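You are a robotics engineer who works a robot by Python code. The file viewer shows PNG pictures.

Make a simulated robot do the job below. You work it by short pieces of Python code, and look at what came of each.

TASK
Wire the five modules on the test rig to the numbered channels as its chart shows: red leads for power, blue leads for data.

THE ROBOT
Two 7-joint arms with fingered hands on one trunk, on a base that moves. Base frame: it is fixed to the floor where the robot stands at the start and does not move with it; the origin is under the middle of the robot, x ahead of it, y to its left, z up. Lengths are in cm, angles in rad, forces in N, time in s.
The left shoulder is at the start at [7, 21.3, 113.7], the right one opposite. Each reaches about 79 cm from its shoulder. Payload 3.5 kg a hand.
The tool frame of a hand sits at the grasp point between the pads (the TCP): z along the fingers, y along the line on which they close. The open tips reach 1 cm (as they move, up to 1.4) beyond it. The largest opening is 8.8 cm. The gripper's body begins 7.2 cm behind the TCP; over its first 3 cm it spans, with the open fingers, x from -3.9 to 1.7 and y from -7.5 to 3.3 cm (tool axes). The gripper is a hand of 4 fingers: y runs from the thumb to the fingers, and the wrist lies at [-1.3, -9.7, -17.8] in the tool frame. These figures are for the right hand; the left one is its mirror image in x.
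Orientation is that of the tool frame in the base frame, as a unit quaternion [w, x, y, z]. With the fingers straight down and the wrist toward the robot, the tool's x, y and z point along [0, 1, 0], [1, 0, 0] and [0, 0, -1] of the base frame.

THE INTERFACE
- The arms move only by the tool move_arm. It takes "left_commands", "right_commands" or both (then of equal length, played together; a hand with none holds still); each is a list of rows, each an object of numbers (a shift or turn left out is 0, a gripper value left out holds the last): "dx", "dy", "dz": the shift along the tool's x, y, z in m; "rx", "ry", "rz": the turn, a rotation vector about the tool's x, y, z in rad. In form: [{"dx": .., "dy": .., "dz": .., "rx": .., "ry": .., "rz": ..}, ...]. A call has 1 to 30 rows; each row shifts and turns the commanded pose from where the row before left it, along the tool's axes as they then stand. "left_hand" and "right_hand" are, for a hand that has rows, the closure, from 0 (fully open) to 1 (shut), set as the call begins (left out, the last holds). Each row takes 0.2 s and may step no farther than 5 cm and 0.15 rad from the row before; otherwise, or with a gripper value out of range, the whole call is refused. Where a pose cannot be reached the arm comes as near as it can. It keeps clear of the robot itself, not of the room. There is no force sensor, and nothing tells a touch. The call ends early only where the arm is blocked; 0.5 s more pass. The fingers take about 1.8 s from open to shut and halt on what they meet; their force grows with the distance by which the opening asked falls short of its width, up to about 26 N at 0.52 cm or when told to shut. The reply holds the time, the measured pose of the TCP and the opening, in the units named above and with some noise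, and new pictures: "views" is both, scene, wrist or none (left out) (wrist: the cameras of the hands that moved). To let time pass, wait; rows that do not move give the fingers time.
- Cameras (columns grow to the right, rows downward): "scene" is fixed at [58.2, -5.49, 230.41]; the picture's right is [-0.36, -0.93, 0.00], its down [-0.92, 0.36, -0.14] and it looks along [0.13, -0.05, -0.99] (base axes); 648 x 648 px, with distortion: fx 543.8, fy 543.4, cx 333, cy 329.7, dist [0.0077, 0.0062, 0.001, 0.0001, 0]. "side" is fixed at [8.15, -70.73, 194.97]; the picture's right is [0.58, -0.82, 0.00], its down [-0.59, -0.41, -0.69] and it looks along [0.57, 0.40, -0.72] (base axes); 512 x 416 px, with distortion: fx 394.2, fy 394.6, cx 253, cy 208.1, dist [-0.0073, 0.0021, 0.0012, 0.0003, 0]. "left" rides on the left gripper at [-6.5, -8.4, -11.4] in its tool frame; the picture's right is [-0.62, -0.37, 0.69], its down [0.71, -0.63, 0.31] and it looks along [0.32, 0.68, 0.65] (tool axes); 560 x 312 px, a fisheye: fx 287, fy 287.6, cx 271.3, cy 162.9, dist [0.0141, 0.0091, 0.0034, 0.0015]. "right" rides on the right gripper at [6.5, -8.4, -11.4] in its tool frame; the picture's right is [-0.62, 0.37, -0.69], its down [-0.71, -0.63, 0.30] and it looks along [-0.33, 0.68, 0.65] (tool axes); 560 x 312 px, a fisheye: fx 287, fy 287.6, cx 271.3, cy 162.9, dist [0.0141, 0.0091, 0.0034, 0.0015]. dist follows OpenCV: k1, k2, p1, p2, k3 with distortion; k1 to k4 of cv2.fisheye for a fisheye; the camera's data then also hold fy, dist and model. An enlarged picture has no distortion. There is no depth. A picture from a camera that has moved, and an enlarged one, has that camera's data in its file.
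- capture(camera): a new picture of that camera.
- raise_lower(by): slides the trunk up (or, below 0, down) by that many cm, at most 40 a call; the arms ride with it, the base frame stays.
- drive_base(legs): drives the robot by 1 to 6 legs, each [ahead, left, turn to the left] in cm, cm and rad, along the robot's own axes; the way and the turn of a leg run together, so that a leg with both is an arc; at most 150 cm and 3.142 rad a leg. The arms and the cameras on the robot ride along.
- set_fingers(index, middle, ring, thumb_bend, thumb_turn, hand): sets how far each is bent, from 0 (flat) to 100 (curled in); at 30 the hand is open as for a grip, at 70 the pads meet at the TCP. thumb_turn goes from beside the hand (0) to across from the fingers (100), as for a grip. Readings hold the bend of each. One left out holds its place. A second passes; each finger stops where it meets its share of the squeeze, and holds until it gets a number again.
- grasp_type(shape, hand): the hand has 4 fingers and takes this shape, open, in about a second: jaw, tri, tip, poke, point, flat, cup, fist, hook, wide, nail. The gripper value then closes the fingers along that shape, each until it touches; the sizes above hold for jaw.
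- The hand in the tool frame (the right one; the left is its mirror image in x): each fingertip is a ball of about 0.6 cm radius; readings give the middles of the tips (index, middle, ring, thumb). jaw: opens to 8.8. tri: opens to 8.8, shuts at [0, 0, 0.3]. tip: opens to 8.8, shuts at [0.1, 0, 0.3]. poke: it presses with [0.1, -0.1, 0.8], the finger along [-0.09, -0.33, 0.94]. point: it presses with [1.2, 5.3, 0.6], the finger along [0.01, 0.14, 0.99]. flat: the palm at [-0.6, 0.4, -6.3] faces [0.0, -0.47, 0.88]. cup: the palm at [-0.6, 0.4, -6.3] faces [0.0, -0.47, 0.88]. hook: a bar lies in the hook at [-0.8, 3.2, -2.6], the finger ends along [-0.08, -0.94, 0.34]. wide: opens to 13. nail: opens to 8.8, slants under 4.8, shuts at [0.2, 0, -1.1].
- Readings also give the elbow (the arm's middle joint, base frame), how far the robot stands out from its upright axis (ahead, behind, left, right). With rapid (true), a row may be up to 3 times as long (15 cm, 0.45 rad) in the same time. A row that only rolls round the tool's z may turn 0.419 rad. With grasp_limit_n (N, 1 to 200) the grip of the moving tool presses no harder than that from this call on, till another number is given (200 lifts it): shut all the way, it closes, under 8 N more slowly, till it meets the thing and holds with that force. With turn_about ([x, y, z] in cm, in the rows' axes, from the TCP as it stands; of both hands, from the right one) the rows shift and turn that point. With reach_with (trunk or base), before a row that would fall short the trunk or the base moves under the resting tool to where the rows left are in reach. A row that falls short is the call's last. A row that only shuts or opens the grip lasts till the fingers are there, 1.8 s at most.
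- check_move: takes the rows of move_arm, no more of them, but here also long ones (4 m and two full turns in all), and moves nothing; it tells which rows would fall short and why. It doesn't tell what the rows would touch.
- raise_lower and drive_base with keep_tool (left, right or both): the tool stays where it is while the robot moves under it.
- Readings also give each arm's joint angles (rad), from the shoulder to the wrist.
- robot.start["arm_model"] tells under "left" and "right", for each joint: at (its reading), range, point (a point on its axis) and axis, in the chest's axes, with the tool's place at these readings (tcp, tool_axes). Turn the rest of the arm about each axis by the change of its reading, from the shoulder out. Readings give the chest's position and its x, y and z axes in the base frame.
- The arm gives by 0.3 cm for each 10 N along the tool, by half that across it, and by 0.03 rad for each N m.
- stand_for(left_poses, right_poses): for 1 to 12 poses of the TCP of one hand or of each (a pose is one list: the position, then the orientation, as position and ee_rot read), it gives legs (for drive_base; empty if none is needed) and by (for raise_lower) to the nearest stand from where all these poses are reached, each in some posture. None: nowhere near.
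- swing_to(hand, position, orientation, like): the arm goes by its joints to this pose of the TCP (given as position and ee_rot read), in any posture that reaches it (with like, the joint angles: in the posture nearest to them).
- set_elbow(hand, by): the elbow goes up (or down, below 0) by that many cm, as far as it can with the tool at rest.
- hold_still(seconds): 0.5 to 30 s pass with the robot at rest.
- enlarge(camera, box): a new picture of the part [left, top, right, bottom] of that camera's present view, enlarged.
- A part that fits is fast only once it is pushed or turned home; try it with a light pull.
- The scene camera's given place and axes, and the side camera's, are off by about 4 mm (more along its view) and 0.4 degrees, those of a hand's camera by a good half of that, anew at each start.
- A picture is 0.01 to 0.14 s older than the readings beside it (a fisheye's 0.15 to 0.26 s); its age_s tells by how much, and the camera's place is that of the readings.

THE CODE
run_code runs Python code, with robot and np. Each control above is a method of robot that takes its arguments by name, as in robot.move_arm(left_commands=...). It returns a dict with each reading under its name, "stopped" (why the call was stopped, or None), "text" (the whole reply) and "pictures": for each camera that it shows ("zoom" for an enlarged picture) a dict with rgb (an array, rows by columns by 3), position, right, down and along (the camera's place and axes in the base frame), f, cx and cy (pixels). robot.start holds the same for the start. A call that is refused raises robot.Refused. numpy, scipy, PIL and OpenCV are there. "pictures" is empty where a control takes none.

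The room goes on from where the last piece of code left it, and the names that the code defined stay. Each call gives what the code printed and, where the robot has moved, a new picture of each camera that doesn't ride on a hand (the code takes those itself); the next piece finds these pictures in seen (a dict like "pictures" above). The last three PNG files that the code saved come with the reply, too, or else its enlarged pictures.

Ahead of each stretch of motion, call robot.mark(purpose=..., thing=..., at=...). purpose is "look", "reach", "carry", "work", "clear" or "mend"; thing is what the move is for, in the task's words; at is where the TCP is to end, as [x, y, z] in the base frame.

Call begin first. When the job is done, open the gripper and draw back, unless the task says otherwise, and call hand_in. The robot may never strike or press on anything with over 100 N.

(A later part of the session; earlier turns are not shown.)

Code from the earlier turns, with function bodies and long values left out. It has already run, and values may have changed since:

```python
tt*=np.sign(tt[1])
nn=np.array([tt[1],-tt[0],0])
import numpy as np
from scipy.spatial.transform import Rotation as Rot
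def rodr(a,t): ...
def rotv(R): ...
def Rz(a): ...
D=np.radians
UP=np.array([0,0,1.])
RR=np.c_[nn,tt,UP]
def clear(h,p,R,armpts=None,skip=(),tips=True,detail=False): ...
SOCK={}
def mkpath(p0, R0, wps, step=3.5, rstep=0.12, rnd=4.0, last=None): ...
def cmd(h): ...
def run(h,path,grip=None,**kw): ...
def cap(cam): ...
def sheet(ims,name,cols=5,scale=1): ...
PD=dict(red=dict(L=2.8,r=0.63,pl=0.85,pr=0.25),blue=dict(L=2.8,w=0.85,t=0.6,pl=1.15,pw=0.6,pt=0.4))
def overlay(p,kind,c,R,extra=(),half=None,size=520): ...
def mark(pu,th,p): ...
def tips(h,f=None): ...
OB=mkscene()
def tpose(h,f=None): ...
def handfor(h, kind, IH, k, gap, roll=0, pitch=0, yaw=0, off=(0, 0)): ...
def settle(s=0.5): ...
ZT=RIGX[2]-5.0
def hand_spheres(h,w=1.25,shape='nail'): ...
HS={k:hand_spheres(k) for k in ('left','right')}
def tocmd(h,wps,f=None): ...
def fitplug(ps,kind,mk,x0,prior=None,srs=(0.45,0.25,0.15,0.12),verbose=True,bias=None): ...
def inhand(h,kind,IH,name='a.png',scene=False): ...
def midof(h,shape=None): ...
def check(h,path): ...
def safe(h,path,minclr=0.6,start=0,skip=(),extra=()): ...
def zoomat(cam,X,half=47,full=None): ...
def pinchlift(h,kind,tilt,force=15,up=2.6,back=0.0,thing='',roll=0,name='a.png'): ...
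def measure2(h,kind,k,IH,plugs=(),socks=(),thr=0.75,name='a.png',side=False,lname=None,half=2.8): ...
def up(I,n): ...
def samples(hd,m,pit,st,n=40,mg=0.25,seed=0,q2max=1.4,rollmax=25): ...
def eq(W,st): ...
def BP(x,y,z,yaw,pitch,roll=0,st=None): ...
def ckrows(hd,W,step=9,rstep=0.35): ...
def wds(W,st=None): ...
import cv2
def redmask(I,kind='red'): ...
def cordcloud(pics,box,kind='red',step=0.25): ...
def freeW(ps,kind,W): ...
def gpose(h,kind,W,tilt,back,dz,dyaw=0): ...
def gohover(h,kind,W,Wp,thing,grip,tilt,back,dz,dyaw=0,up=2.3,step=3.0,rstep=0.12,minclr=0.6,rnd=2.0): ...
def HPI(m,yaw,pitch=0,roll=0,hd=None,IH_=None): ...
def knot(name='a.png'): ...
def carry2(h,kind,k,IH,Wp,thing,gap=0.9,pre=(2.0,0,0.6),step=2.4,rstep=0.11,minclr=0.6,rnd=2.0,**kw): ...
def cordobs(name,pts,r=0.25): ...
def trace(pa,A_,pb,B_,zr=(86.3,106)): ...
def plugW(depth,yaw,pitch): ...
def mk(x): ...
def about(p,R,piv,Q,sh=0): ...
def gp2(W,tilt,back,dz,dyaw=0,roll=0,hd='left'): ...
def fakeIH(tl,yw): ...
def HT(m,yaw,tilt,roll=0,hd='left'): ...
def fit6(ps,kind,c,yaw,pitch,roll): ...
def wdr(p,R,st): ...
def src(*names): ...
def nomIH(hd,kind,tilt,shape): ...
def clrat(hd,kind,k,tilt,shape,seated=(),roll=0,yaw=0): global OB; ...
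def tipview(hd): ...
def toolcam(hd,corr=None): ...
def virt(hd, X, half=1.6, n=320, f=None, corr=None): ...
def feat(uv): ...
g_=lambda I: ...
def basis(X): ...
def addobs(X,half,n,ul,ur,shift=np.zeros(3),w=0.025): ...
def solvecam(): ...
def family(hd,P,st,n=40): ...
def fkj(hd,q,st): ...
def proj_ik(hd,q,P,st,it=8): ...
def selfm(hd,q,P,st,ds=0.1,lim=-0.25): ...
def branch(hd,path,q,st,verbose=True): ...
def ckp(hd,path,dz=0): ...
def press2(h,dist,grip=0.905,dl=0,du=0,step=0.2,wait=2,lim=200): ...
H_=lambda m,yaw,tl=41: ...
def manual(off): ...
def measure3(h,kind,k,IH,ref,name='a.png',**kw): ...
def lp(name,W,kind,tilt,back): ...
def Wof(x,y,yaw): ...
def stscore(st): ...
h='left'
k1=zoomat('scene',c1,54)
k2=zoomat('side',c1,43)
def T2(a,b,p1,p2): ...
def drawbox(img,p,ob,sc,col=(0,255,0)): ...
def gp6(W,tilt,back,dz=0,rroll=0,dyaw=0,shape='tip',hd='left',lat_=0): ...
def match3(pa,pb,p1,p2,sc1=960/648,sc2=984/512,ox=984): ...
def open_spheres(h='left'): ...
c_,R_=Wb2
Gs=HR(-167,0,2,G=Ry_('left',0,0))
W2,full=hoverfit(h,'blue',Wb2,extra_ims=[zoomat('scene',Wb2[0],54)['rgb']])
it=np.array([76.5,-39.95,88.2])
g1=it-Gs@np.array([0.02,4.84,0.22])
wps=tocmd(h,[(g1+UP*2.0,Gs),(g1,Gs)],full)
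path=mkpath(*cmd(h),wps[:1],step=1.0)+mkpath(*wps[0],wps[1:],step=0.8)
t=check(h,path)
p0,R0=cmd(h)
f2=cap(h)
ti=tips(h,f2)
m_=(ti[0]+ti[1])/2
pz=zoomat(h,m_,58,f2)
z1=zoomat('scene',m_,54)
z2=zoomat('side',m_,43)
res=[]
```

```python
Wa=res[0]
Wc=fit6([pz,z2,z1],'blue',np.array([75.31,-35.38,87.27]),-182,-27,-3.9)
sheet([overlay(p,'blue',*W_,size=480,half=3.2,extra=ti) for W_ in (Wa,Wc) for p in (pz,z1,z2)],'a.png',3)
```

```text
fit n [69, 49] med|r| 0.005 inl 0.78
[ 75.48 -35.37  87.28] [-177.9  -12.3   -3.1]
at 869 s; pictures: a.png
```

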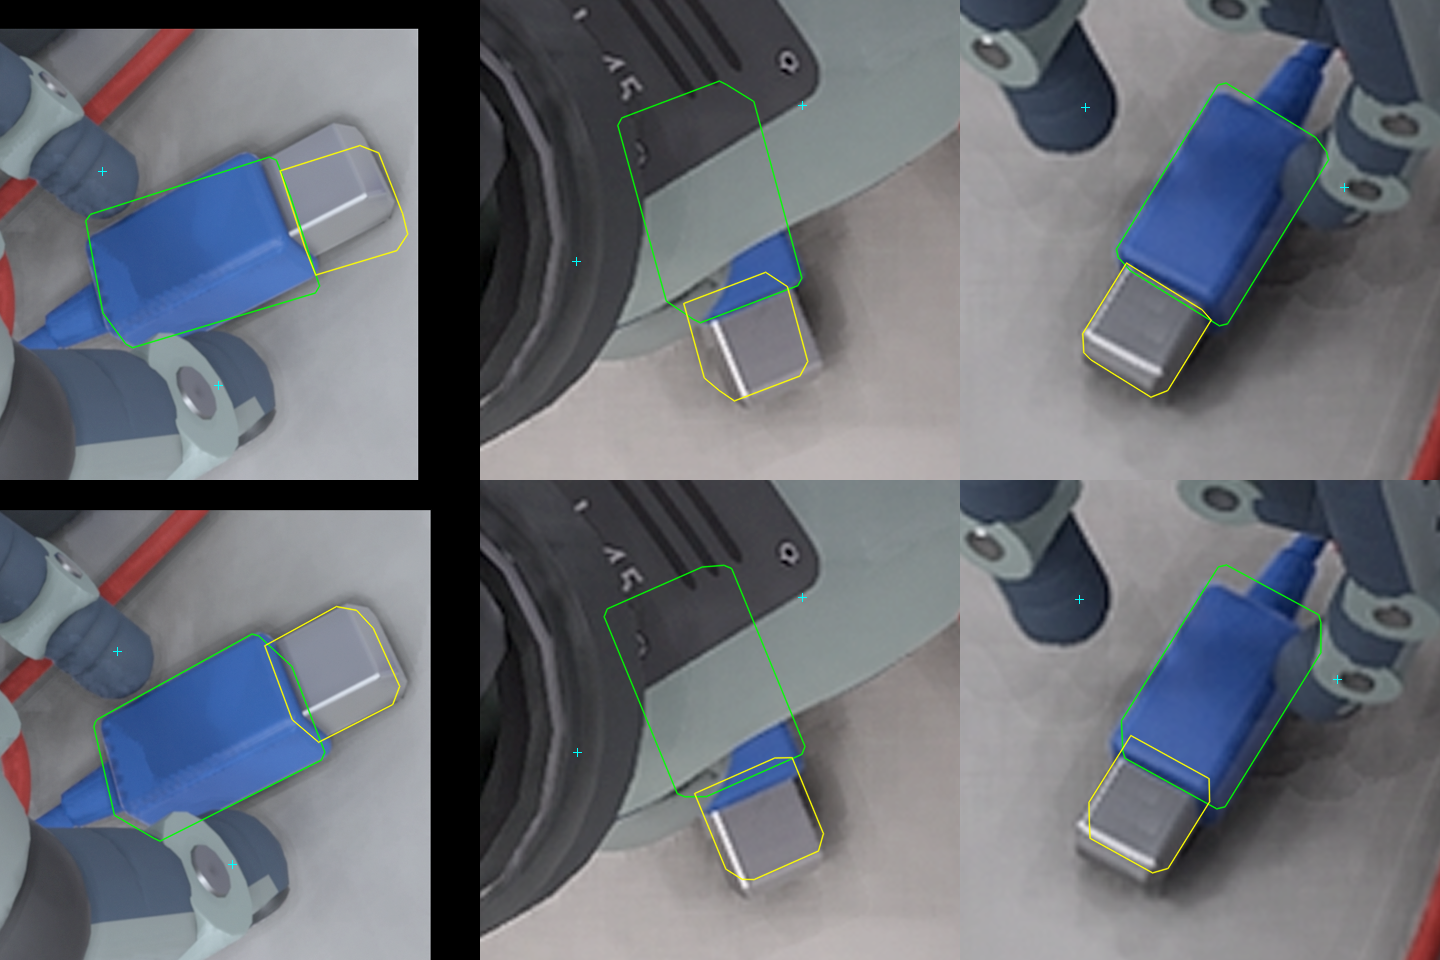

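```python
def fit6c(ps,kind,c,yaw,pitch,roll,sz=0.05,fixR=None):
    d=PD[kind]
    K=np.array([[x,sy*d['w'],sz_*d['t']] for x in(0,-d['L']) for sy in(-1,1) for sz_ in(-1,1)]+[[d['pl']-0.15,sy*d['pw'],sz_*d['pt']] for sy in(-1,1) for sz_ in(-1,1)])
    def mk(x):
        R=Rz(x[3])@rodr(np.array([0,1.,0]),-x[4])@rodr(np.array([1.,0,0]),x[5]); return x[:3]+R[:,0]*d['L']/2,R
    def low(x): c_,R=mk(x); return (c_+K@R.T)[:,2].min()-ZT
    x0=np.r_[c,D(yaw),D(pitch),D(roll),0]
    x=fitplug(ps,kind,mk,x0,lambda x:np.r_[(x[:3]-x0[:3])/1.0,(x[3:6]-x0[3:6])/(fixR or 0.6),x[6]/0.015,low(x)/sz],bias=6); print(np.round(x[:3],2),np.round(np.degrees(x[3:6]),1),'low %.2f'%low(x)); return mk(x)
Wd=fit6c([pz],'blue',np.array([75.4,-35.4,87.0]),-177,-8,0,sz=0.1)
We=fit6c([z2,z1],'blue',np.array([75.3,-35.45,86.9]),-177,-8,0)
sheet([overlay(p,'blue',*W_,size=480,half=3.2,extra=ti) for W_ in (Wd,We) for p in (pz,z1,z2)],'a.png',3)
```

```text
fit n [64] med|r| 0.005 inl 0.91
[ 75.5  -35.49  87.06] [-177.5  -13.    -0.3] low -0.03
fit n [51, 23] med|r| 0.008 inl 0.99
[ 75.29 -35.33  87.06] [-178.3  -14.3   -2.4] low -0.10
at 869 s; pictures: a.png
```

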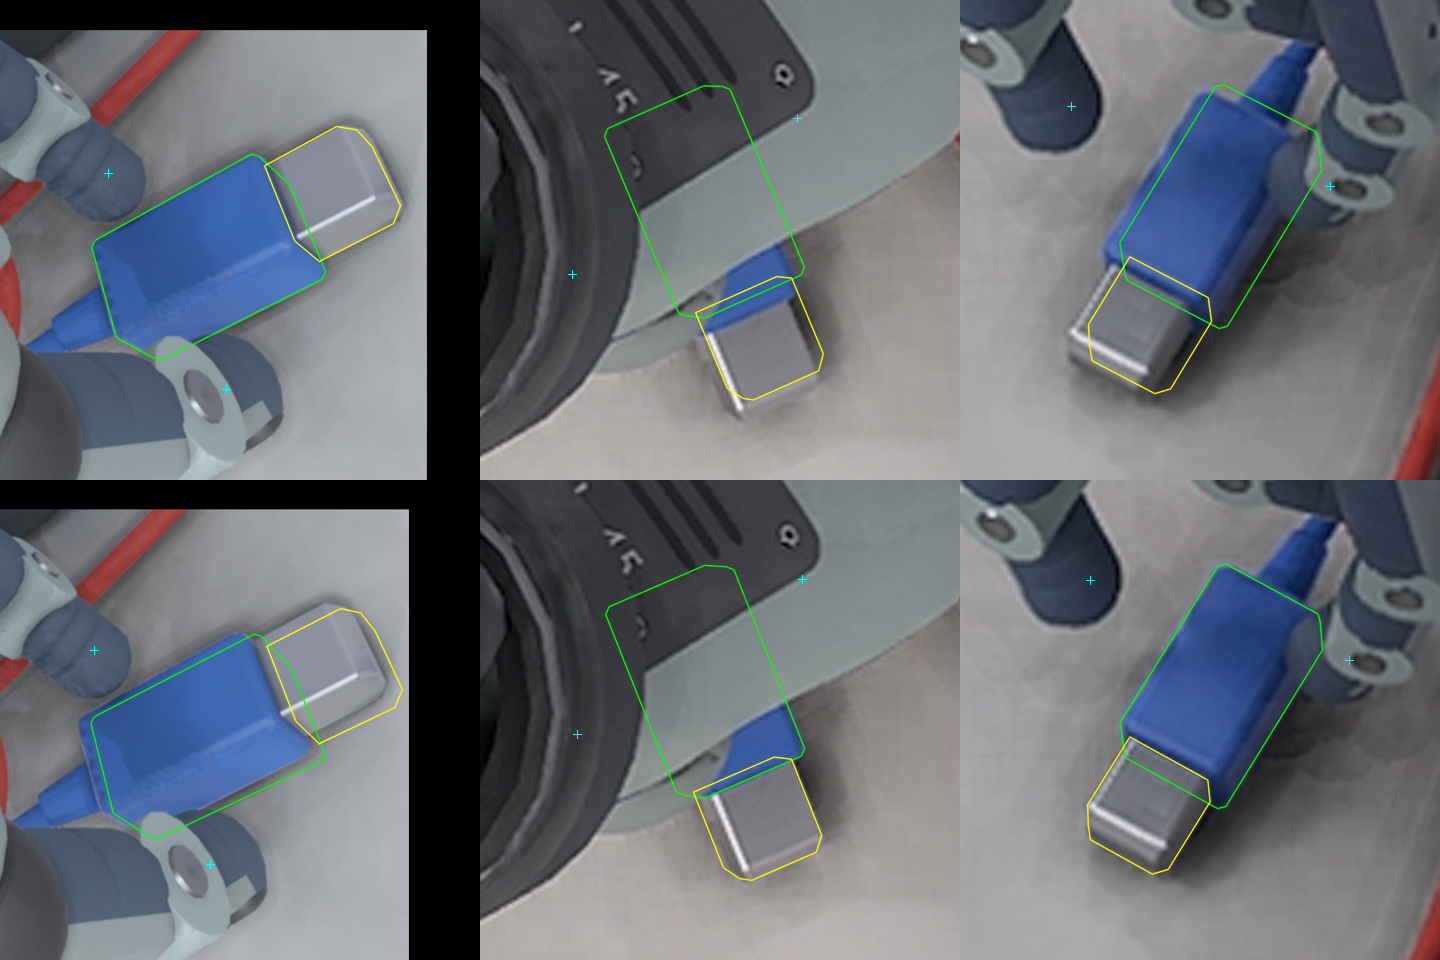

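```python
HS['left']=hand_spheres('left',1.8,'tip')
for tilt in(30,35,40):
    g,G=gp6(Wd,tilt,2.1,0.0); print(tilt,{k:v for k,v in clear('left',g,G,detail=True).items() if v<2.5})
for tilt in(30,35,40):
    for yw in(0,):
        P,c=clrat('left','blue','Bd',tilt,'tip'); print('Bd',tilt,{k:v for k,v in c.items() if v<2.5},wds([P]))
        P,c=clrat('left','blue','Cd',tilt,'tip',seated=('Cp',)); print('Cd with Cp',tilt,{k:v for k,v in c.items() if v<2.5})
for tilt in(22,28):
    for rl in(0,-15,-24,15):
        P,c=clrat('left','red','Cp',tilt,'nail',seated=('Cd','Bd'),roll=rl); print('Cp with Cd',tilt,rl,{k:v for k,v in c.items() if v<2.5})
HS['left']=hand_spheres('left',1.8,'tip'); print(OB.get('plugBp'))
```

```text
30 {'table': 0.5, 'printer': 1.5, 'cordR5u_5': 2.2, 'cordR5u_6': 2.0, 'cordR5l_2': 0.2, 'cordR5l_3': -0.8, 'cordR5l_4': -0.4, 'cordR5l_5': 0.2, 'cordR5l_6': 1.6, 'cordR3c_1': 2.2, 'cordR3c_2': 2.3}
35 {'table': 0.5, 'printer': 1.6, 'cordR5u_5': 2.0, 'cordR5u_6': 1.5, 'cordR5u_7': 2.2, 'cordR5l_2': -0.0, 'cordR5l_3': -0.4, 'cordR5l_4': -0.6, 'cordR5l_5': 0.0, 'cordR5l_6': 1.3, 'cordR3c_0': 2.2, 'cordR3c_1': 1.4, 'cordR3c_2': 1.4}
40 {'table': 0.5, 'printer': 1.6, 'cordR2_6': 2.0, 'cordR5u_5': 1.9, 'cordR5u_6': 1.1, 'cordR5u_7': 1.7, 'cordR5l_2': 0.0, 'cordR5l_3': -0.5, 'cordR5l_4': -0.7, 'cordR5l_5': -0.1, 'cordR5l_6': 1.0, 'cordR3c_0': 1.5, 'cordR3c_1': 0.6, 'cordR3c_2': 0.6, 'cordR3c_3': 1.8}
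Bd 30 {'rigtop': 2.0, 'mod1': 1.5, 'plugBp': 0.6} [39.0]
Cd with Cp 30 {'rigtop': 2.0, 'mod2': 1.5, 'plugCp': 0.6}
Bd 35 {'rigtop': 2.0, 'mod1': 1.5, 'plugBp': 0.6} [38.0]
Cd with Cp 35 {'rigtop': 2.0, 'mod2': 1.5, 'plugCp': 0.6}
Bd 40 {'rigtop': 2.0, 'mod1': 1.5, 'plugBp': 0.5} [37.0]
Cd with Cp 40 {'rigtop': 2.0, 'mod2': 1.5, 'plugCp': 0.5}
Cp with Cd 22 0 {'rigtop': 2.1, 'mod1': 2.3, 'mod2': 1.6, 'plugCd': -0.7, 'plugBd': 2.2}
Cp with Cd 22 -15 {'rigtop': 2.1, 'mod1': 2.1, 'mod2': 1.6, 'plugCd': 0.1, 'plugBd': 1.5}
Cp with Cd 22 -24 {'rigtop': 2.1, 'mod1': 2.1, 'mod2': 1.6, 'plugCd': 0.6, 'plugBd': 1.4}
Cp with Cd 22 15 {'rigtop': 2.1, 'mod2': 1.6, 'plugCd': -1.1}
Cp with Cd 28 0 {'rigtop': 2.2, 'mod2': 1.7, 'plugCd': -0.7, 'plugBd': 2.2}
Cp with Cd 28 -15 {'rigtop': 2.2, 'mod1': 2.3, 'mod2': 1.7, 'plugCd': 0.1, 'plugBd': 1.5}
Cp with Cd 28 -24 {'rigtop': 2.2, 'mod1': 2.3, 'mod2': 1.7, 'plugCd': 0.6, 'plugBd': 1.4}
Cp with Cd 28 15 {'rigtop': 2.2, 'mod2': 1.7, 'plugCd': -1.1}
('b', array([ 96.  , -19.7 , 102.64]), array([[ 1.  ,  0.08,  0.  ],
       [-0.08,  1.  ,  0.  ],
       [ 0.  ,  0.  ,  1.  ]]), array([1.8 , 0.65, 0.62]))
at 869 s; pictures: none, as the robot has not moved
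```

```python
g,G=gp6(Wd,36,2.1,0.0); pt,Rt=tpose(h,f2); print('mid now',(ti[0]+ti[1])/2,pt+Rt@midof(h),'mid in tool',Rt.T@((ti[0]+ti[1])/2-pt),midof(h))
Rm=Rt@Rot.from_rotvec(0.75*rotv(Rt.T@G)).as_matrix(); mm=g+G@midof(h)
wps=tocmd(h,[(mm+UP*0.8-Rm@midof(h),Rm),(g,G)],f2); path=mkpath(*cmd(h),wps,step=0.6,rstep=0.1,rnd=0.3); print(len(path)); safe(h,path,minclr=-1.0)
mark('reach','loose blue plug of the lead from 4 DATA',g); run(h,path); settle()
f3=cap(h); f3['dx']=f2['dx']; ti=tips(h,f3); pz=zoomat(h,Wd[0]-Wd[1][:,0]*0.8,58,f3); pz['dx']=f3['dx']
Wf=fit6c([pz],'blue',Wd[0]-Wd[1][:,0]*PD['blue']['L']/2,-177.5,-13,0,sz=0.1); print('tips in plug frame',[Wf[1].T@(t-Wf[0]) for t in ti])
z2=zoomat('side',Wd[0],43)
sheet([overlay(pz,'blue',*Wf,size=600,half=3.4,extra=ti),overlay(z2,'blue',*We,size=600,half=4.5)],'a.png',2)
```

```text
mid now [ 75.54 -35.06  88.05] [ 75.52 -35.09  88.06] mid in tool [-0.02 -0.03  0.28] [-0.04  0.    0.28]
7
left 7 rows; worst clr (-0.66, 'cordR5l_3', 3) min margin 0.46 max err 0.00 q [ 1.87  1.    0.08  1.68 -0.28 -0.52 -1.51] elbow [ 76.06 -15.64 129.8 ]
every row is in reach
left t=871.3 at [ 76.27 -35.04  87.4 ] err [0.03 0.2  0.16] rot err deg [ 0.06 -0.02  0.03] open 2.16
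fit n [83] med|r| 0.003 inl 0.99
[ 75.3  -35.69  87.34] [-181.5  -15.   -18. ] low 0.01
tips in plug frame [array([-2.27,  1.45,  0.09]), array([-2.03, -2.04, -0.96])]
at 872 s; pictures: scene, side, a.png
```

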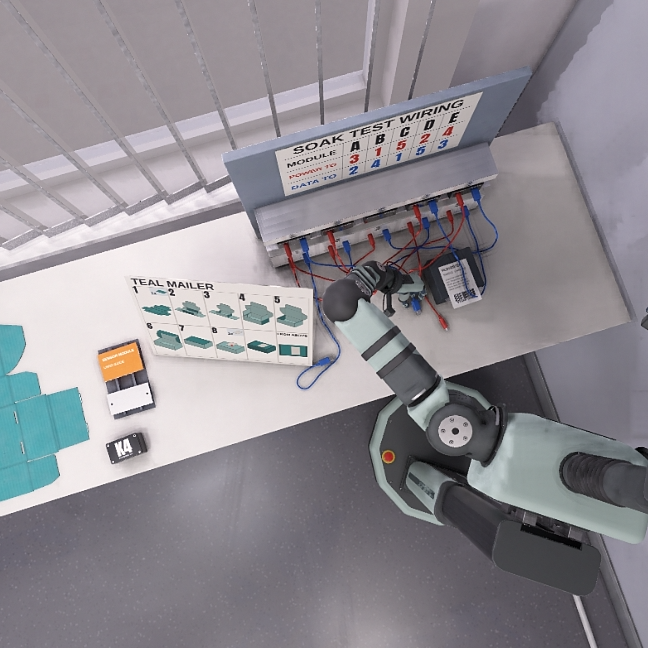

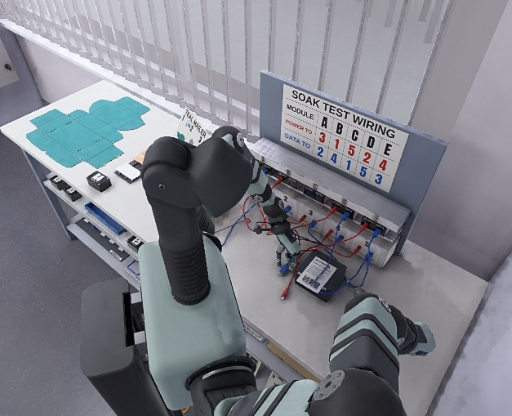

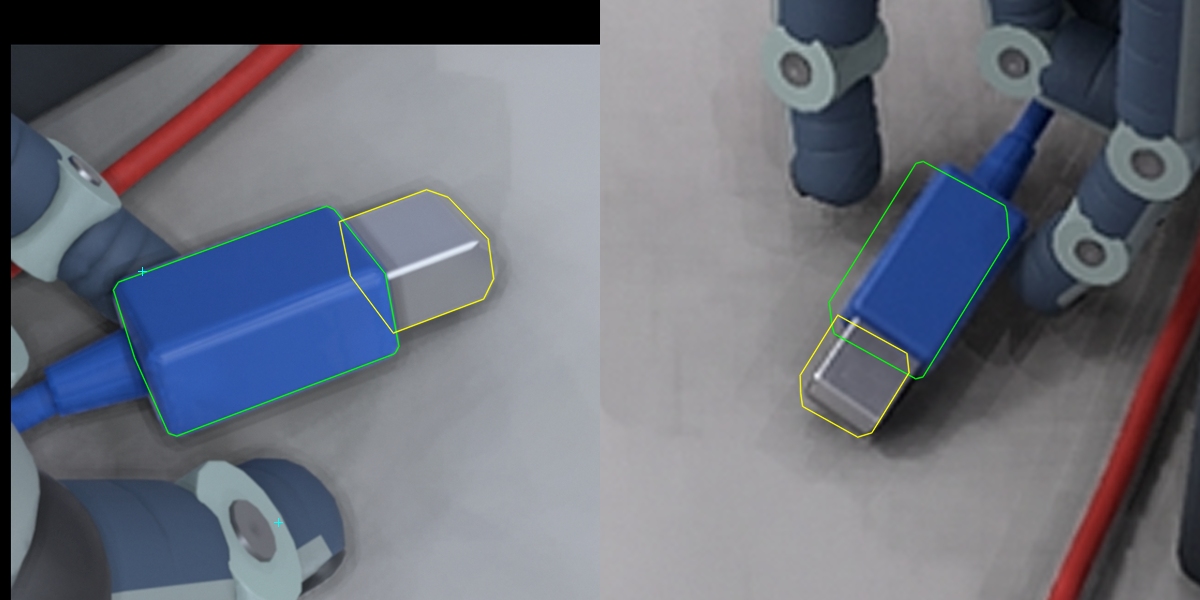

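```python
g,G=gp6(Wf,36,2.1,-0.03,rroll=3,dyaw=0.5,lat_=-0.25); print({k:v for k,v in clear('left',g,G,detail=True).items() if v<1.5})
path=mkpath(*cmd(h),tocmd(h,[(g,G)],f3),step=0.5,rstep=0.08); print(len(path)); safe(h,path,minclr=-1.0)
run(h,path); settle()
f4=cap(h); f4['dx']=f3['dx']; ti=tips(h,f4); pz=zoomat(h,Wf[0]-Wf[1][:,0]*0.8,58,f4); pz['dx']=f4['dx']
Wg=fit6c([pz],'blue',Wf[0]-Wf[1][:,0]*PD['blue']['L']/2,-181.5,-15,-18,sz=0.1); print('tips in plug frame',[Wg[1].T@(t-Wg[0]) for t in ti])
z2=zoomat('side',Wd[0],43)
sheet([overlay(pz,'blue',*Wg,size=600,half=3.4,extra=ti),overlay(z2,'blue',*Wg,size=600,half=4.5)],'a.png',2)
```

```text
{'table': 0.4, 'printer': 1.0, 'cordR5u_5': 1.1, 'cordR5u_6': 1.1, 'cordR5l_2': -0.7, 'cordR5l_3': -0.8, 'cordR5l_4': -0.4, 'cordR5l_5': 0.6}
5
left 5 rows; worst clr (-0.93, 'cordR5l_3', 4) min margin 0.75 max err 0.00 q [ 1.96  0.86  0.09  1.76 -0.02 -0.39 -1.41] elbow [ 76.64 -19.3  132.56]
every row is in reach
left t=873.2 at [ 76.06 -35.25  87.66] err [-0.05  0.19  0.08] rot err deg [ 0.15 -0.09 -0.17] open 2.16
fit n [84] med|r| 0.002 inl 0.99
[ 75.29 -35.85  87.48] [-182.3  -16.1  -27.3] low 0.05
tips in plug frame [array([-2.06,  1.51,  0.03]), array([-2.02, -2.06, -0.72])]
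at 874 s; pictures: scene, side, a.png
```

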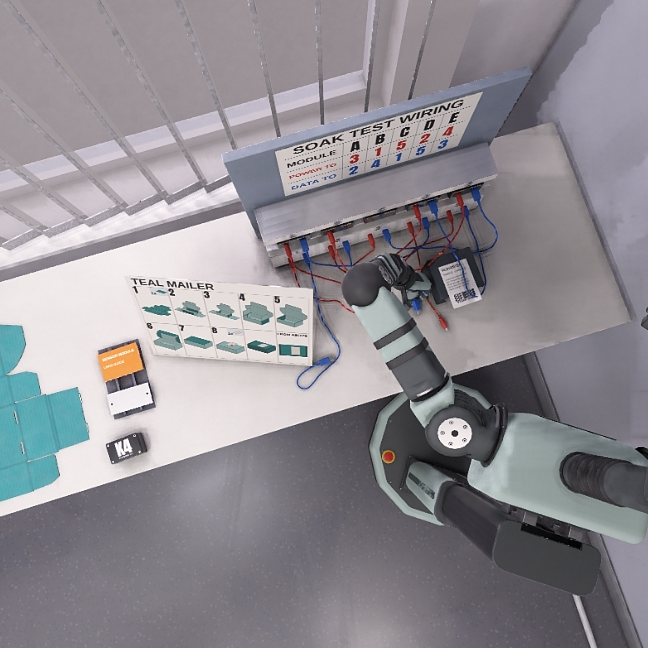

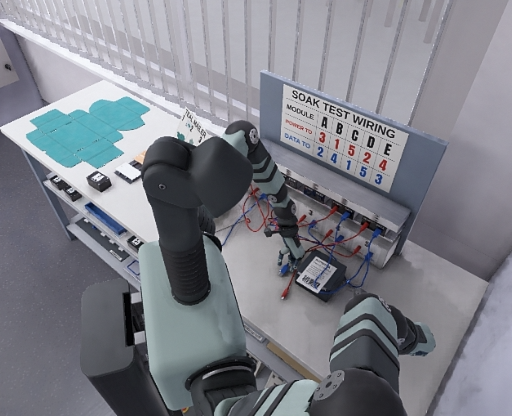

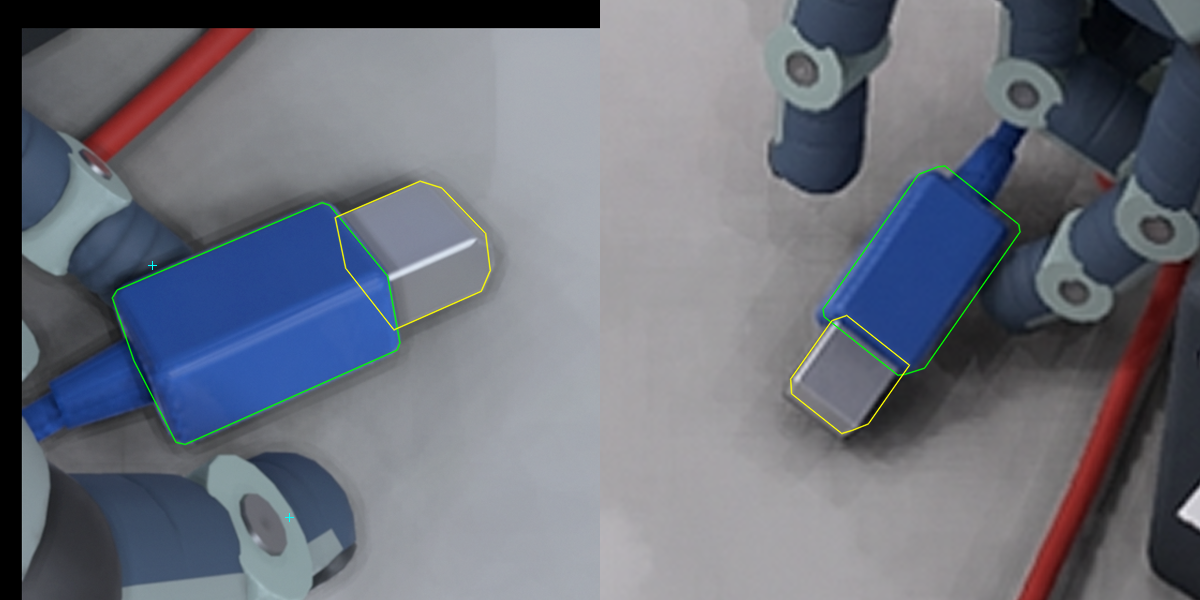

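```python
IH=pinchlift(h,'blue',36,force=16,up=2.0,thing='blue plug for B DATA')
HS['left']=hand_spheres('left',1.4,'tip'); print(IH)
```

```text
open 0.76 tips [-0.09, 1.15, 0.34] [-0.04, -1.24, 0.39] None
left t=876.3 at [ 75.86 -35.33  89.74] err [-0.25  0.11  0.16] rot err deg [ 0.15 -0.09 -0.17] open 0.71
fit n [67] med|r| 0.003 inl 1.00
in hand: pinch at [-2.14 -0.01 -0.08] tilt 38.2 yaw 0.3 roll -0.1 bias -0.001
(array([-1.77, -0.06,  1.55]), array([[-0.79,  0.  , -0.62],
       [ 0.01,  1.  , -0.  ],
       [ 0.62, -0.01, -0.79]]))
at 877 s; pictures: scene, side, a.png
```

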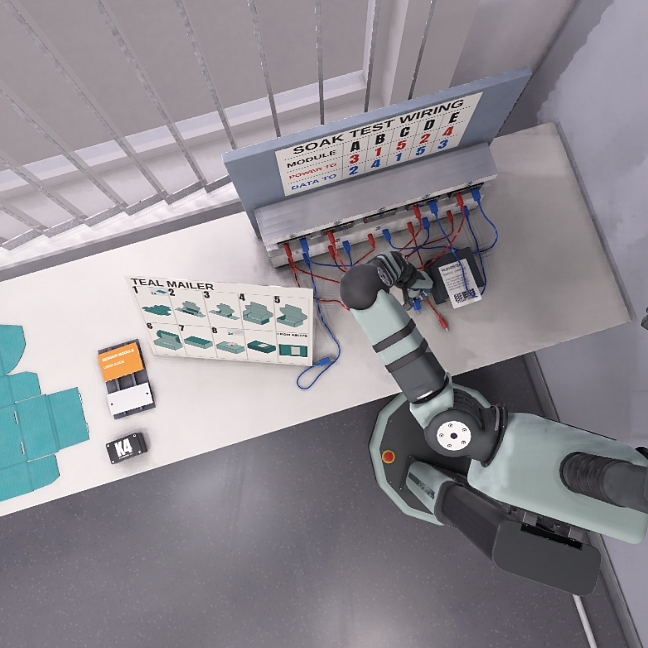

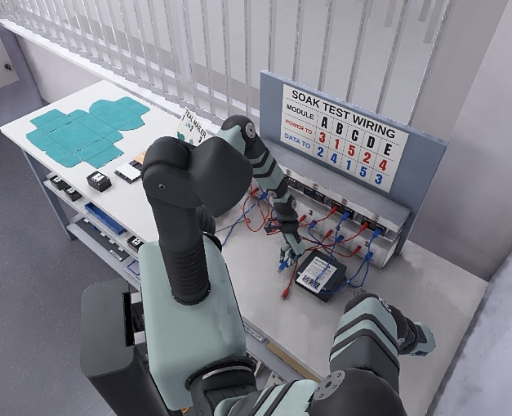

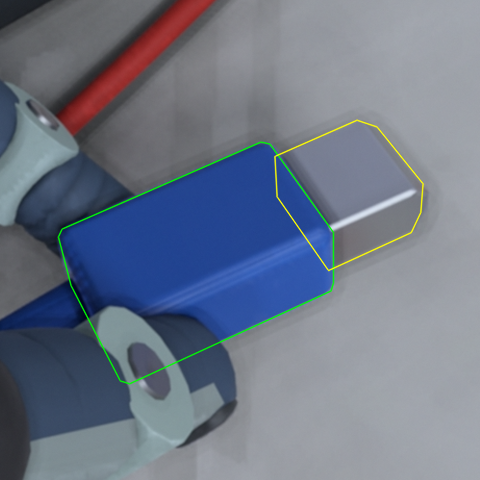

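```python
print('R4'); r4=match3([(243,270),(270,340),(340,440),(440,535),(470,620),(500,720),(490,800),(440,825),(350,795)],[(1392,0),(1370,80),(1365,160),(1365,250),(1325,320),(1280,410),(1250,445),(1215,460),(1180,450),(1150,420),(1115,335)],k1,k2)
print('R1 (Ap)'); r1=match3([(30,482),(200,535),(400,590),(500,627),(580,638),(630,590),(600,522),(450,530)],[(1232,100),(1270,190),(1320,310),(1350,410),(1390,460),(1430,465),(1470,420),(1460,385),(1400,340),(1365,320)],k1,k2)
print('B1'); b1=match3([(40,378),(200,402),(400,405),(500,445)],[(1325,40),(1370,130),(1440,215),(1480,290),(1497,370)],k1,k2)
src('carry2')
```

```text
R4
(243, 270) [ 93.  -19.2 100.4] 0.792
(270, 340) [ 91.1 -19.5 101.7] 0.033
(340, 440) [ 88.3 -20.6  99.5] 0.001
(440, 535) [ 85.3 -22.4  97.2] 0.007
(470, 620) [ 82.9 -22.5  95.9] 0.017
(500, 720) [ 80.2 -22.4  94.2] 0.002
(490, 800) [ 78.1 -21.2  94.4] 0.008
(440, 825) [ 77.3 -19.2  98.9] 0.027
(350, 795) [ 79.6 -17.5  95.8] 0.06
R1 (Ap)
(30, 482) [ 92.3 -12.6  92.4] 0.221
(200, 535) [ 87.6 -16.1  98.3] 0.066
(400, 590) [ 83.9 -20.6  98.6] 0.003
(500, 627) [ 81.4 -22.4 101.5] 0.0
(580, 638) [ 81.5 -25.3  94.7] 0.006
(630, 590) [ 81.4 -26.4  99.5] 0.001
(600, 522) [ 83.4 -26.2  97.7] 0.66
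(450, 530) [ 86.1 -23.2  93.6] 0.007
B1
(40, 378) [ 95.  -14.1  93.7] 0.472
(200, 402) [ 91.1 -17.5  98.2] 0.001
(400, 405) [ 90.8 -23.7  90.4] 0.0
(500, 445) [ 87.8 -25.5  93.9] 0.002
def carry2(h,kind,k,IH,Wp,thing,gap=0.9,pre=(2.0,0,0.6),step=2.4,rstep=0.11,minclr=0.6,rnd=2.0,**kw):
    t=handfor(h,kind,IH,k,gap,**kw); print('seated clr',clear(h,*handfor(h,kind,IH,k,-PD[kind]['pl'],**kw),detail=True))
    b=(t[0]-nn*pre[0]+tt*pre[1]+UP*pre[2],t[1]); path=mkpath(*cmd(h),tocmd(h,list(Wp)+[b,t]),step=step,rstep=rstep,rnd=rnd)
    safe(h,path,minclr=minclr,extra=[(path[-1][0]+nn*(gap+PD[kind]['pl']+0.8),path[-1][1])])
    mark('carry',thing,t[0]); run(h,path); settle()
at 877 s; pictures: none, as the robot has not moved
```

```python
cordobs('R4',[[93,-19.3,102.3],[91.1,-19.5,101.5],[88.3,-20.6,99.5],[85.3,-22.4,97.2],[82.9,-22.5,95.9],[80.2,-22.4,94.2],[78.1,-21.2,93.5],[77.3,-19.2,92.5]])
cordobs('R1',[[87.6,-16.1,98.3],[83.9,-20.6,96.0],[81.5,-25.3,94.7],[83.4,-26.6,95],[86.1,-23.2,93.6]])
for kk in [x for x in OB if x.startswith('cordB2')]: OB.pop(kk)
t=handfor(h,'blue',IH,'Bd',0.9); print('end mid',t[0]+t[1]@midof(h))
Wp=[HPI([75.9,-32.8,91.6],-176,-13,-6),HPI([79.5,-31.8,96.8],-138,-4,0),HPI([85,-30.3,100.6],-88,0,0),HPI([88.0,-27.3,102.6],-45,0,0)]
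b=(t[0]-nn*2.0+tt*(-0.5)+UP*0.6,Rz(D(-6))@t[1])
path=mkpath(*cmd(h),tocmd(h,Wp+[b,t]),step=2.4,rstep=0.125,rnd=2.0); print(len(path),wds(path))
print([min(clear(h,*p_,detail=True).items(),key=lambda t:t[1]) for p_ in path])
safe(h,path,minclr=-1.0,extra=[(path[-1][0]+nn*3.0,path[-1][1])])
```

```text
end mid [ 93.13 -23.62 102.56]
27 [41.0, 41.0, 41.0, 40.0, 40.0, 39.0, 39.0, 38.0, 37.0, 36.0, 35.0, 33.0, 32.0, 31.0, 30.0, 29.0, 29.0, 28.0, 28.0, 27.0, 28.0, 29.0, 29.0, 31.0, 32.0, 34.0, 35.0]
[('cordR5l_3', 0.5), ('cordR5l_3', 2.0), ('cordR3c_1', 2.5), ('cordR3c_1', 2.3), ('cordR3c_1', 2.4), ('cordR3c_2', 3.0), ('cordR1_2', 3.3), ('cordR1_2', 3.4), ('cordR1_2', 3.6), ('cordR1_2', 4.0), ('cordR3c_2', 4.3), ('cordR4_2', 4.3), ('cordR4_2', 4.2), ('cordR4_1', 4.2), ('cordR4_1', 4.2), ('cordR4_2', 4.0), ('cordR4_2', 3.9), ('cordR4_2', 3.8), ('cordR4_1', 3.9), ('cordR4_1', 4.0), ('cordR4_1', 3.9), ('cordR4_1', 3.8), ('cordR4_0', 3.3), ('cordR4_0', 2.7), ('cordR4_0', 2.1), ('plugBp', 1.6), ('plugBp', 1.0)]
left 27 rows; worst clr (0.46, 'cordR5l_3', 0) min margin 0.14 max err 0.00 q [ 2.2   0.27 -0.14  2.02  0.87  0.2   2.11] elbow [ 72.1  -33.56 142.09]
every row is in reach
at 877 s; pictures: scene, side
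```

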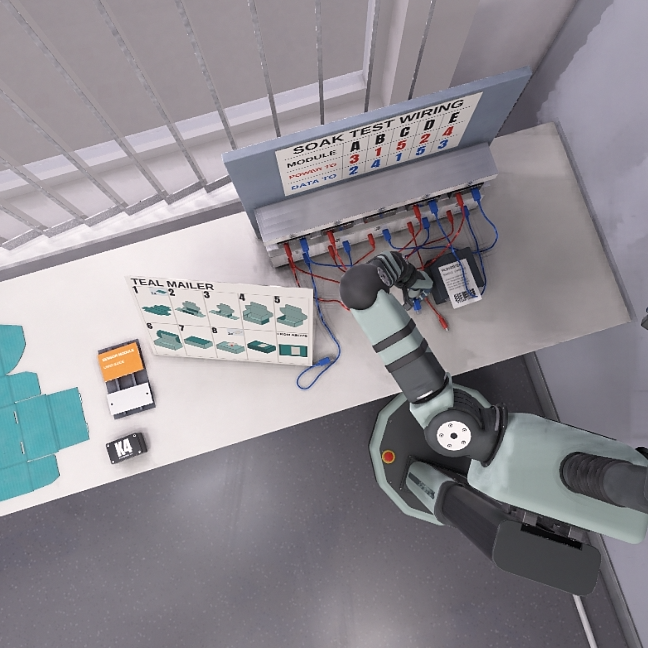

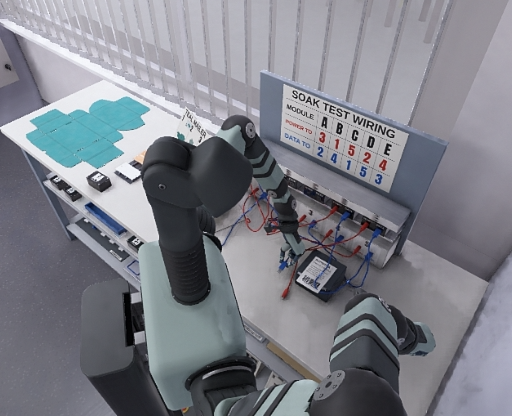

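```python
Wp=[HPI([75.9,-32.8,91.6],-176,-13,-6),HPI([79.8,-31.8,96.8],-138,-4,0),HPI([86,-30.3,100.4],-88,0,0),HPI([89.2,-27.3,102.4],-45,0,0)]
b=(t[0]-nn*1.8+tt*(-0.5)+UP*0.5,Rz(D(-6))@t[1])
path=mkpath(*cmd(h),tocmd(h,Wp+[b,t]),step=2.4,rstep=0.125,rnd=2.0); print(len(path),wds(path))
safe(h,path,minclr=0.3,extra=[(path[-1][0]+nn*3.0,path[-1][1])])
mark('carry','blue plug for B DATA',t[0]); run(h,path); settle()
KM=dict(plugs=['Bp'],socks=['Bd'],thr=0.8)
IH=inhand(h,'blue',IH,name=None)[0]
sheet([cv2.resize(cap(h)['rgb'],(1120,624),interpolation=cv2.INTER_CUBIC),zoomat('scene',np.array([84,-30,92]),70)['rgb']],'b.png',1)
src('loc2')
```

```text
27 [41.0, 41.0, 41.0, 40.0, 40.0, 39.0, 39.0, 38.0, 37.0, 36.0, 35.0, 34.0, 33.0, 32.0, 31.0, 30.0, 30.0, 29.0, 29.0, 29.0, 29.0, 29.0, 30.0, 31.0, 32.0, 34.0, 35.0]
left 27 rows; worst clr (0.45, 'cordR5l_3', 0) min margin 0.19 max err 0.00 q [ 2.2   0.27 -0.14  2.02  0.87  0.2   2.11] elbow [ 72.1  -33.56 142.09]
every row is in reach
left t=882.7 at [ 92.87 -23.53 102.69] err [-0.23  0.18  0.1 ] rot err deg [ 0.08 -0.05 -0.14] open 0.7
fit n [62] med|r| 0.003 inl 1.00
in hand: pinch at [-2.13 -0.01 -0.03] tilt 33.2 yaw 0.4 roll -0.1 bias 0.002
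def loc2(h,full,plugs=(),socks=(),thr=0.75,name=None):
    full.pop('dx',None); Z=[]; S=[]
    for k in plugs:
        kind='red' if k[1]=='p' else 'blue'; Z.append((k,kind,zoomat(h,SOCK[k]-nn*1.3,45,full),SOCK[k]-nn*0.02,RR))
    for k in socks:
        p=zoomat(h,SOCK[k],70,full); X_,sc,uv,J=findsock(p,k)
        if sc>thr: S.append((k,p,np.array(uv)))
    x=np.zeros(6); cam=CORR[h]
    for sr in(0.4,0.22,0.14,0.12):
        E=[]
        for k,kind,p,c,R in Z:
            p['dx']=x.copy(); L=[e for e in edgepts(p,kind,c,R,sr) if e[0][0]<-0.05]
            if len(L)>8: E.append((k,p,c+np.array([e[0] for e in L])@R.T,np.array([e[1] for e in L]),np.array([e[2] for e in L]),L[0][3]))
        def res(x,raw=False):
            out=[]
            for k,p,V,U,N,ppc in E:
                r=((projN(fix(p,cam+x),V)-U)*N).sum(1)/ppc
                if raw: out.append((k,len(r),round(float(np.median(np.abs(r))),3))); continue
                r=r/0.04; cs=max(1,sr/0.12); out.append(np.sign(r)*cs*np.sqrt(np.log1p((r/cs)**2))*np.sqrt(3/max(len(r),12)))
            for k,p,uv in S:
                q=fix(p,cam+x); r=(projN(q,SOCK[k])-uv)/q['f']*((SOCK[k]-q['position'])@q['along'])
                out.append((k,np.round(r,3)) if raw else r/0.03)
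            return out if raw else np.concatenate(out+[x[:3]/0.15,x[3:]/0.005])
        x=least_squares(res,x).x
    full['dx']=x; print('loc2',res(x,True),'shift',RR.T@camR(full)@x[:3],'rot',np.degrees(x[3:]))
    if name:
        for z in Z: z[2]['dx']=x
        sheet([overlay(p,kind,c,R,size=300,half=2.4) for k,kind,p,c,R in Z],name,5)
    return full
at 886 s; pictures: scene, side, b.png
```

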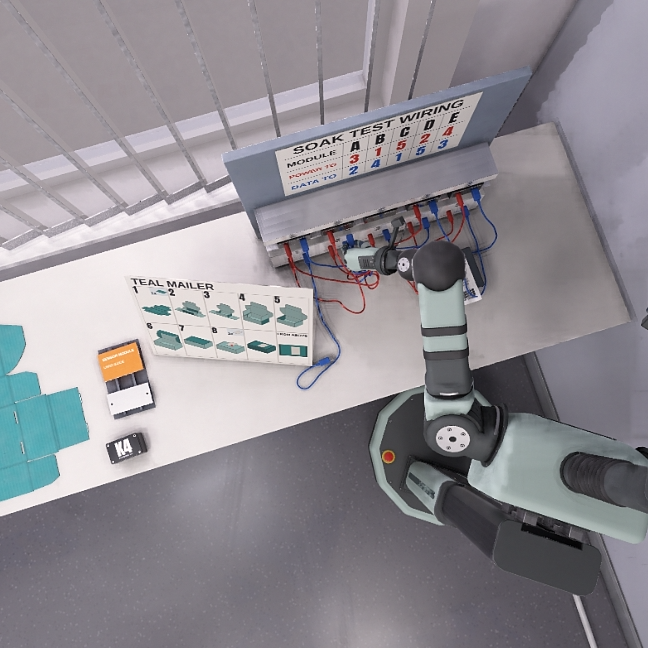

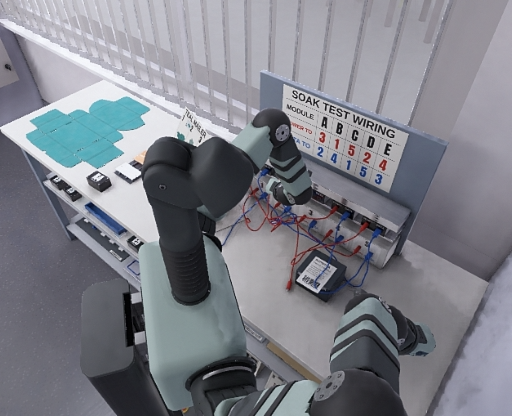

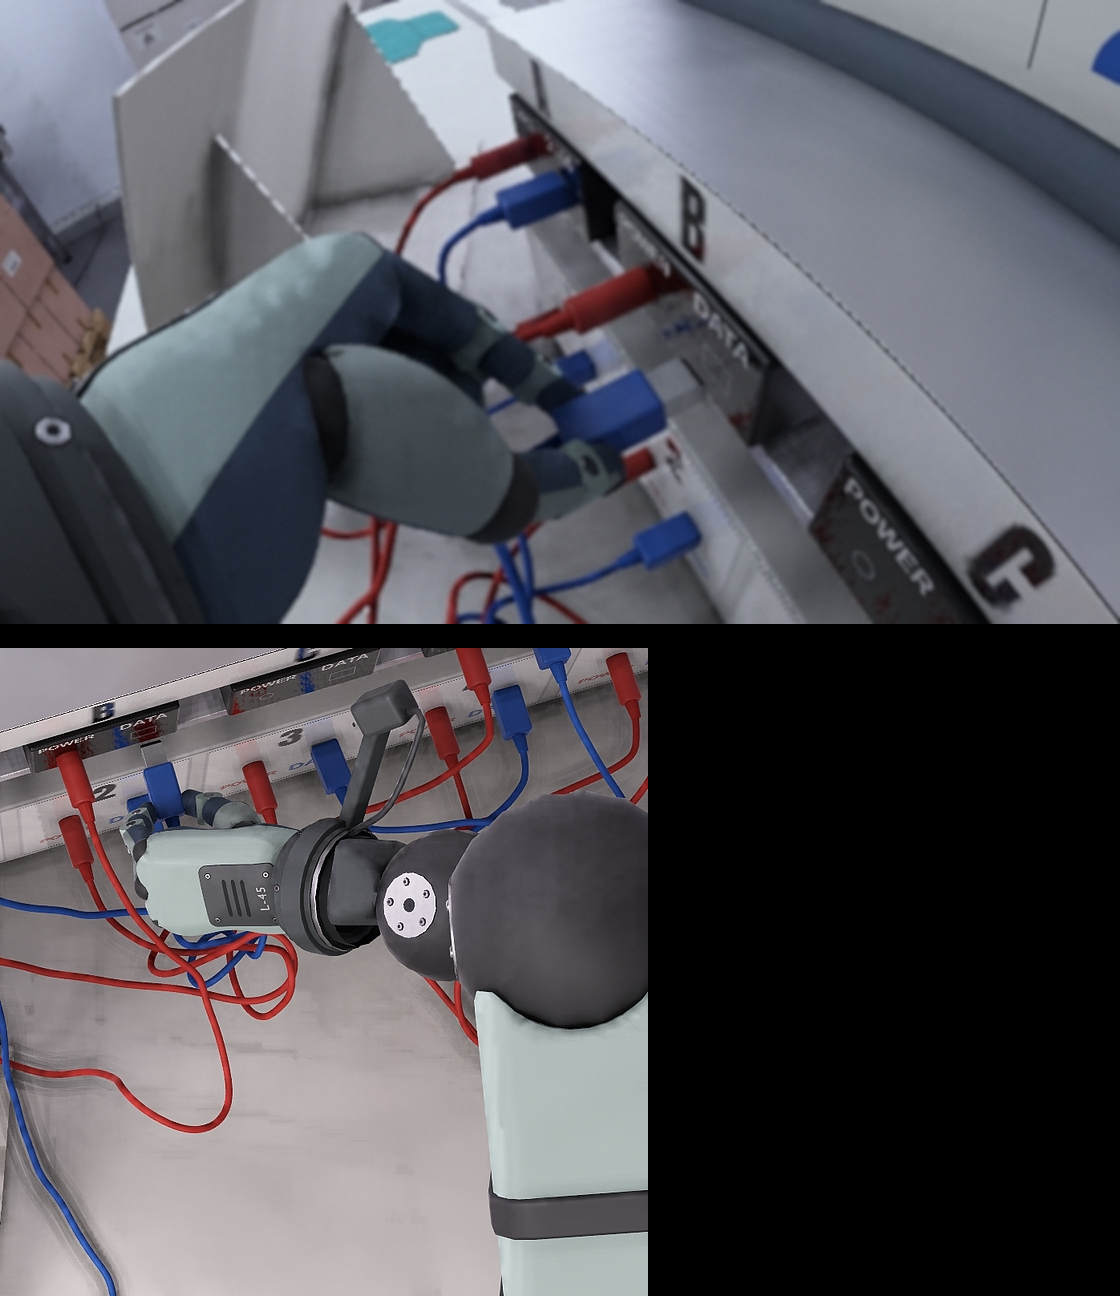

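```python
KM=dict(plugs=['Bp','Ad','3d'],socks=['Cp'],thr=0.8)
M=measure2(h,'blue','Bd',IH,**KM)
```

```text
loc2 [('Bp', 59, 0.044), ('Ad', 63, 0.012), ('Cp', array([0.01, 0.01]))] shift [-0.01 -0.06  0.13] rot [-0.01  0.04  0.03]
wrist tip vs Bd : depth -0.82 left -0.04 up 0.34 | yaw 0.3 pitch 5.4 roll -0.4 | face gap 2.11
fit n [63, 64] med|r| 0.010 inl 0.94
in hand: pinch at [-2.15 -0.04  0.  ] tilt 30.2 yaw -1.7 roll 2.5 bias -0.002
both  tip vs Bd : depth -0.81 left -0.13 up 0.46 | yaw -1.9 pitch 8.1 roll -2.7 | face gap 2.10
at 886 s; pictures: a.png
```

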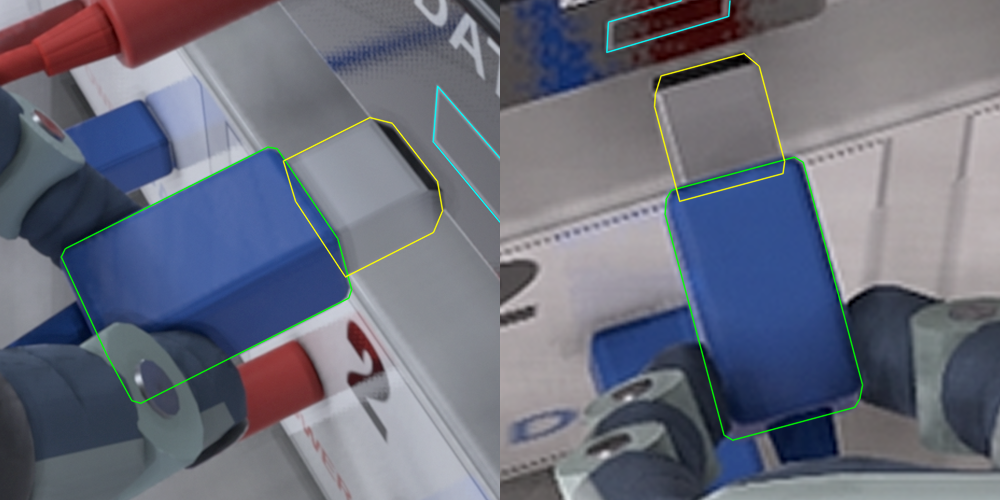

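```python
for KM_ in (dict(plugs=['Ad','Ap','3d'],socks=['Cp','Bd'],thr=0.7),dict(plugs=['Bp','Ad','Ap','3d'],socks=['Cp','Bd'],thr=0.7)):
    M=measure2(h,'blue','Bd',IH,name=None,**KM_)
full=M['full']; ims=[]
for k in ['Bp','Ad','Ap','3d']:
    p=zoomat(h,SOCK[k]-nn*1.3,45,full); p['dx']=full['dx']; ims.append(overlay(p,'red' if k[1]=='p' else 'blue',SOCK[k]-nn*0.02,RR,size=480,half=2.6))
for k in ['Bp','Ad','Ap','3d']:
    p=zoomat('scene',SOCK[k],54); ims.append(overlay(p,'red' if k[1]=='p' else 'blue',SOCK[k]-nn*0.02,RR,size=480,half=2.6))
sheet(ims,'a.png',4)
```

```text
loc2 [('Ad', 63, 0.014), ('Ap', 59, 0.033), ('Cp', array([ 0.  , -0.01])), ('Bd', array([0.01, 0.01]))] shift [ 0.01 -0.11  0.07] rot [ 0.14 -0.07  0.03]
wrist tip vs Bd : depth -0.80 left -0.04 up 0.30 | yaw 0.3 pitch 5.4 roll -0.2 | face gap 2.10
fit n [65, 63] med|r| 0.008 inl 0.93
in hand: pinch at [-2.15 -0.05  0.  ] tilt 30.4 yaw -1.7 roll 2.6 bias -0.001
both  tip vs Bd : depth -0.80 left -0.13 up 0.41 | yaw -1.8 pitch 7.9 roll -2.5 | face gap 2.08
loc2 [('Bp', 55, 0.05), ('Ad', 63, 0.014), ('Ap', 59, 0.033), ('Cp', array([ 0., -0.])), ('Bd', array([0.01, 0.02]))] shift [ 0.  -0.1  0.1] rot [ 0.1  -0.05  0.05]
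wrist tip vs Bd : depth -0.81 left -0.04 up 0.32 | yaw 0.3 pitch 5.4 roll -0.2 | face gap 2.10
fit n [64, 63] med|r| 0.009 inl 0.92
in hand: pinch at [-2.15 -0.05  0.01] tilt 30.4 yaw -1.6 roll 2.5 bias -0.001
both  tip vs Bd : depth -0.80 left -0.13 up 0.43 | yaw -1.8 pitch 7.9 roll -2.5 | face gap 2.09
at 886 s; pictures: a.png
```

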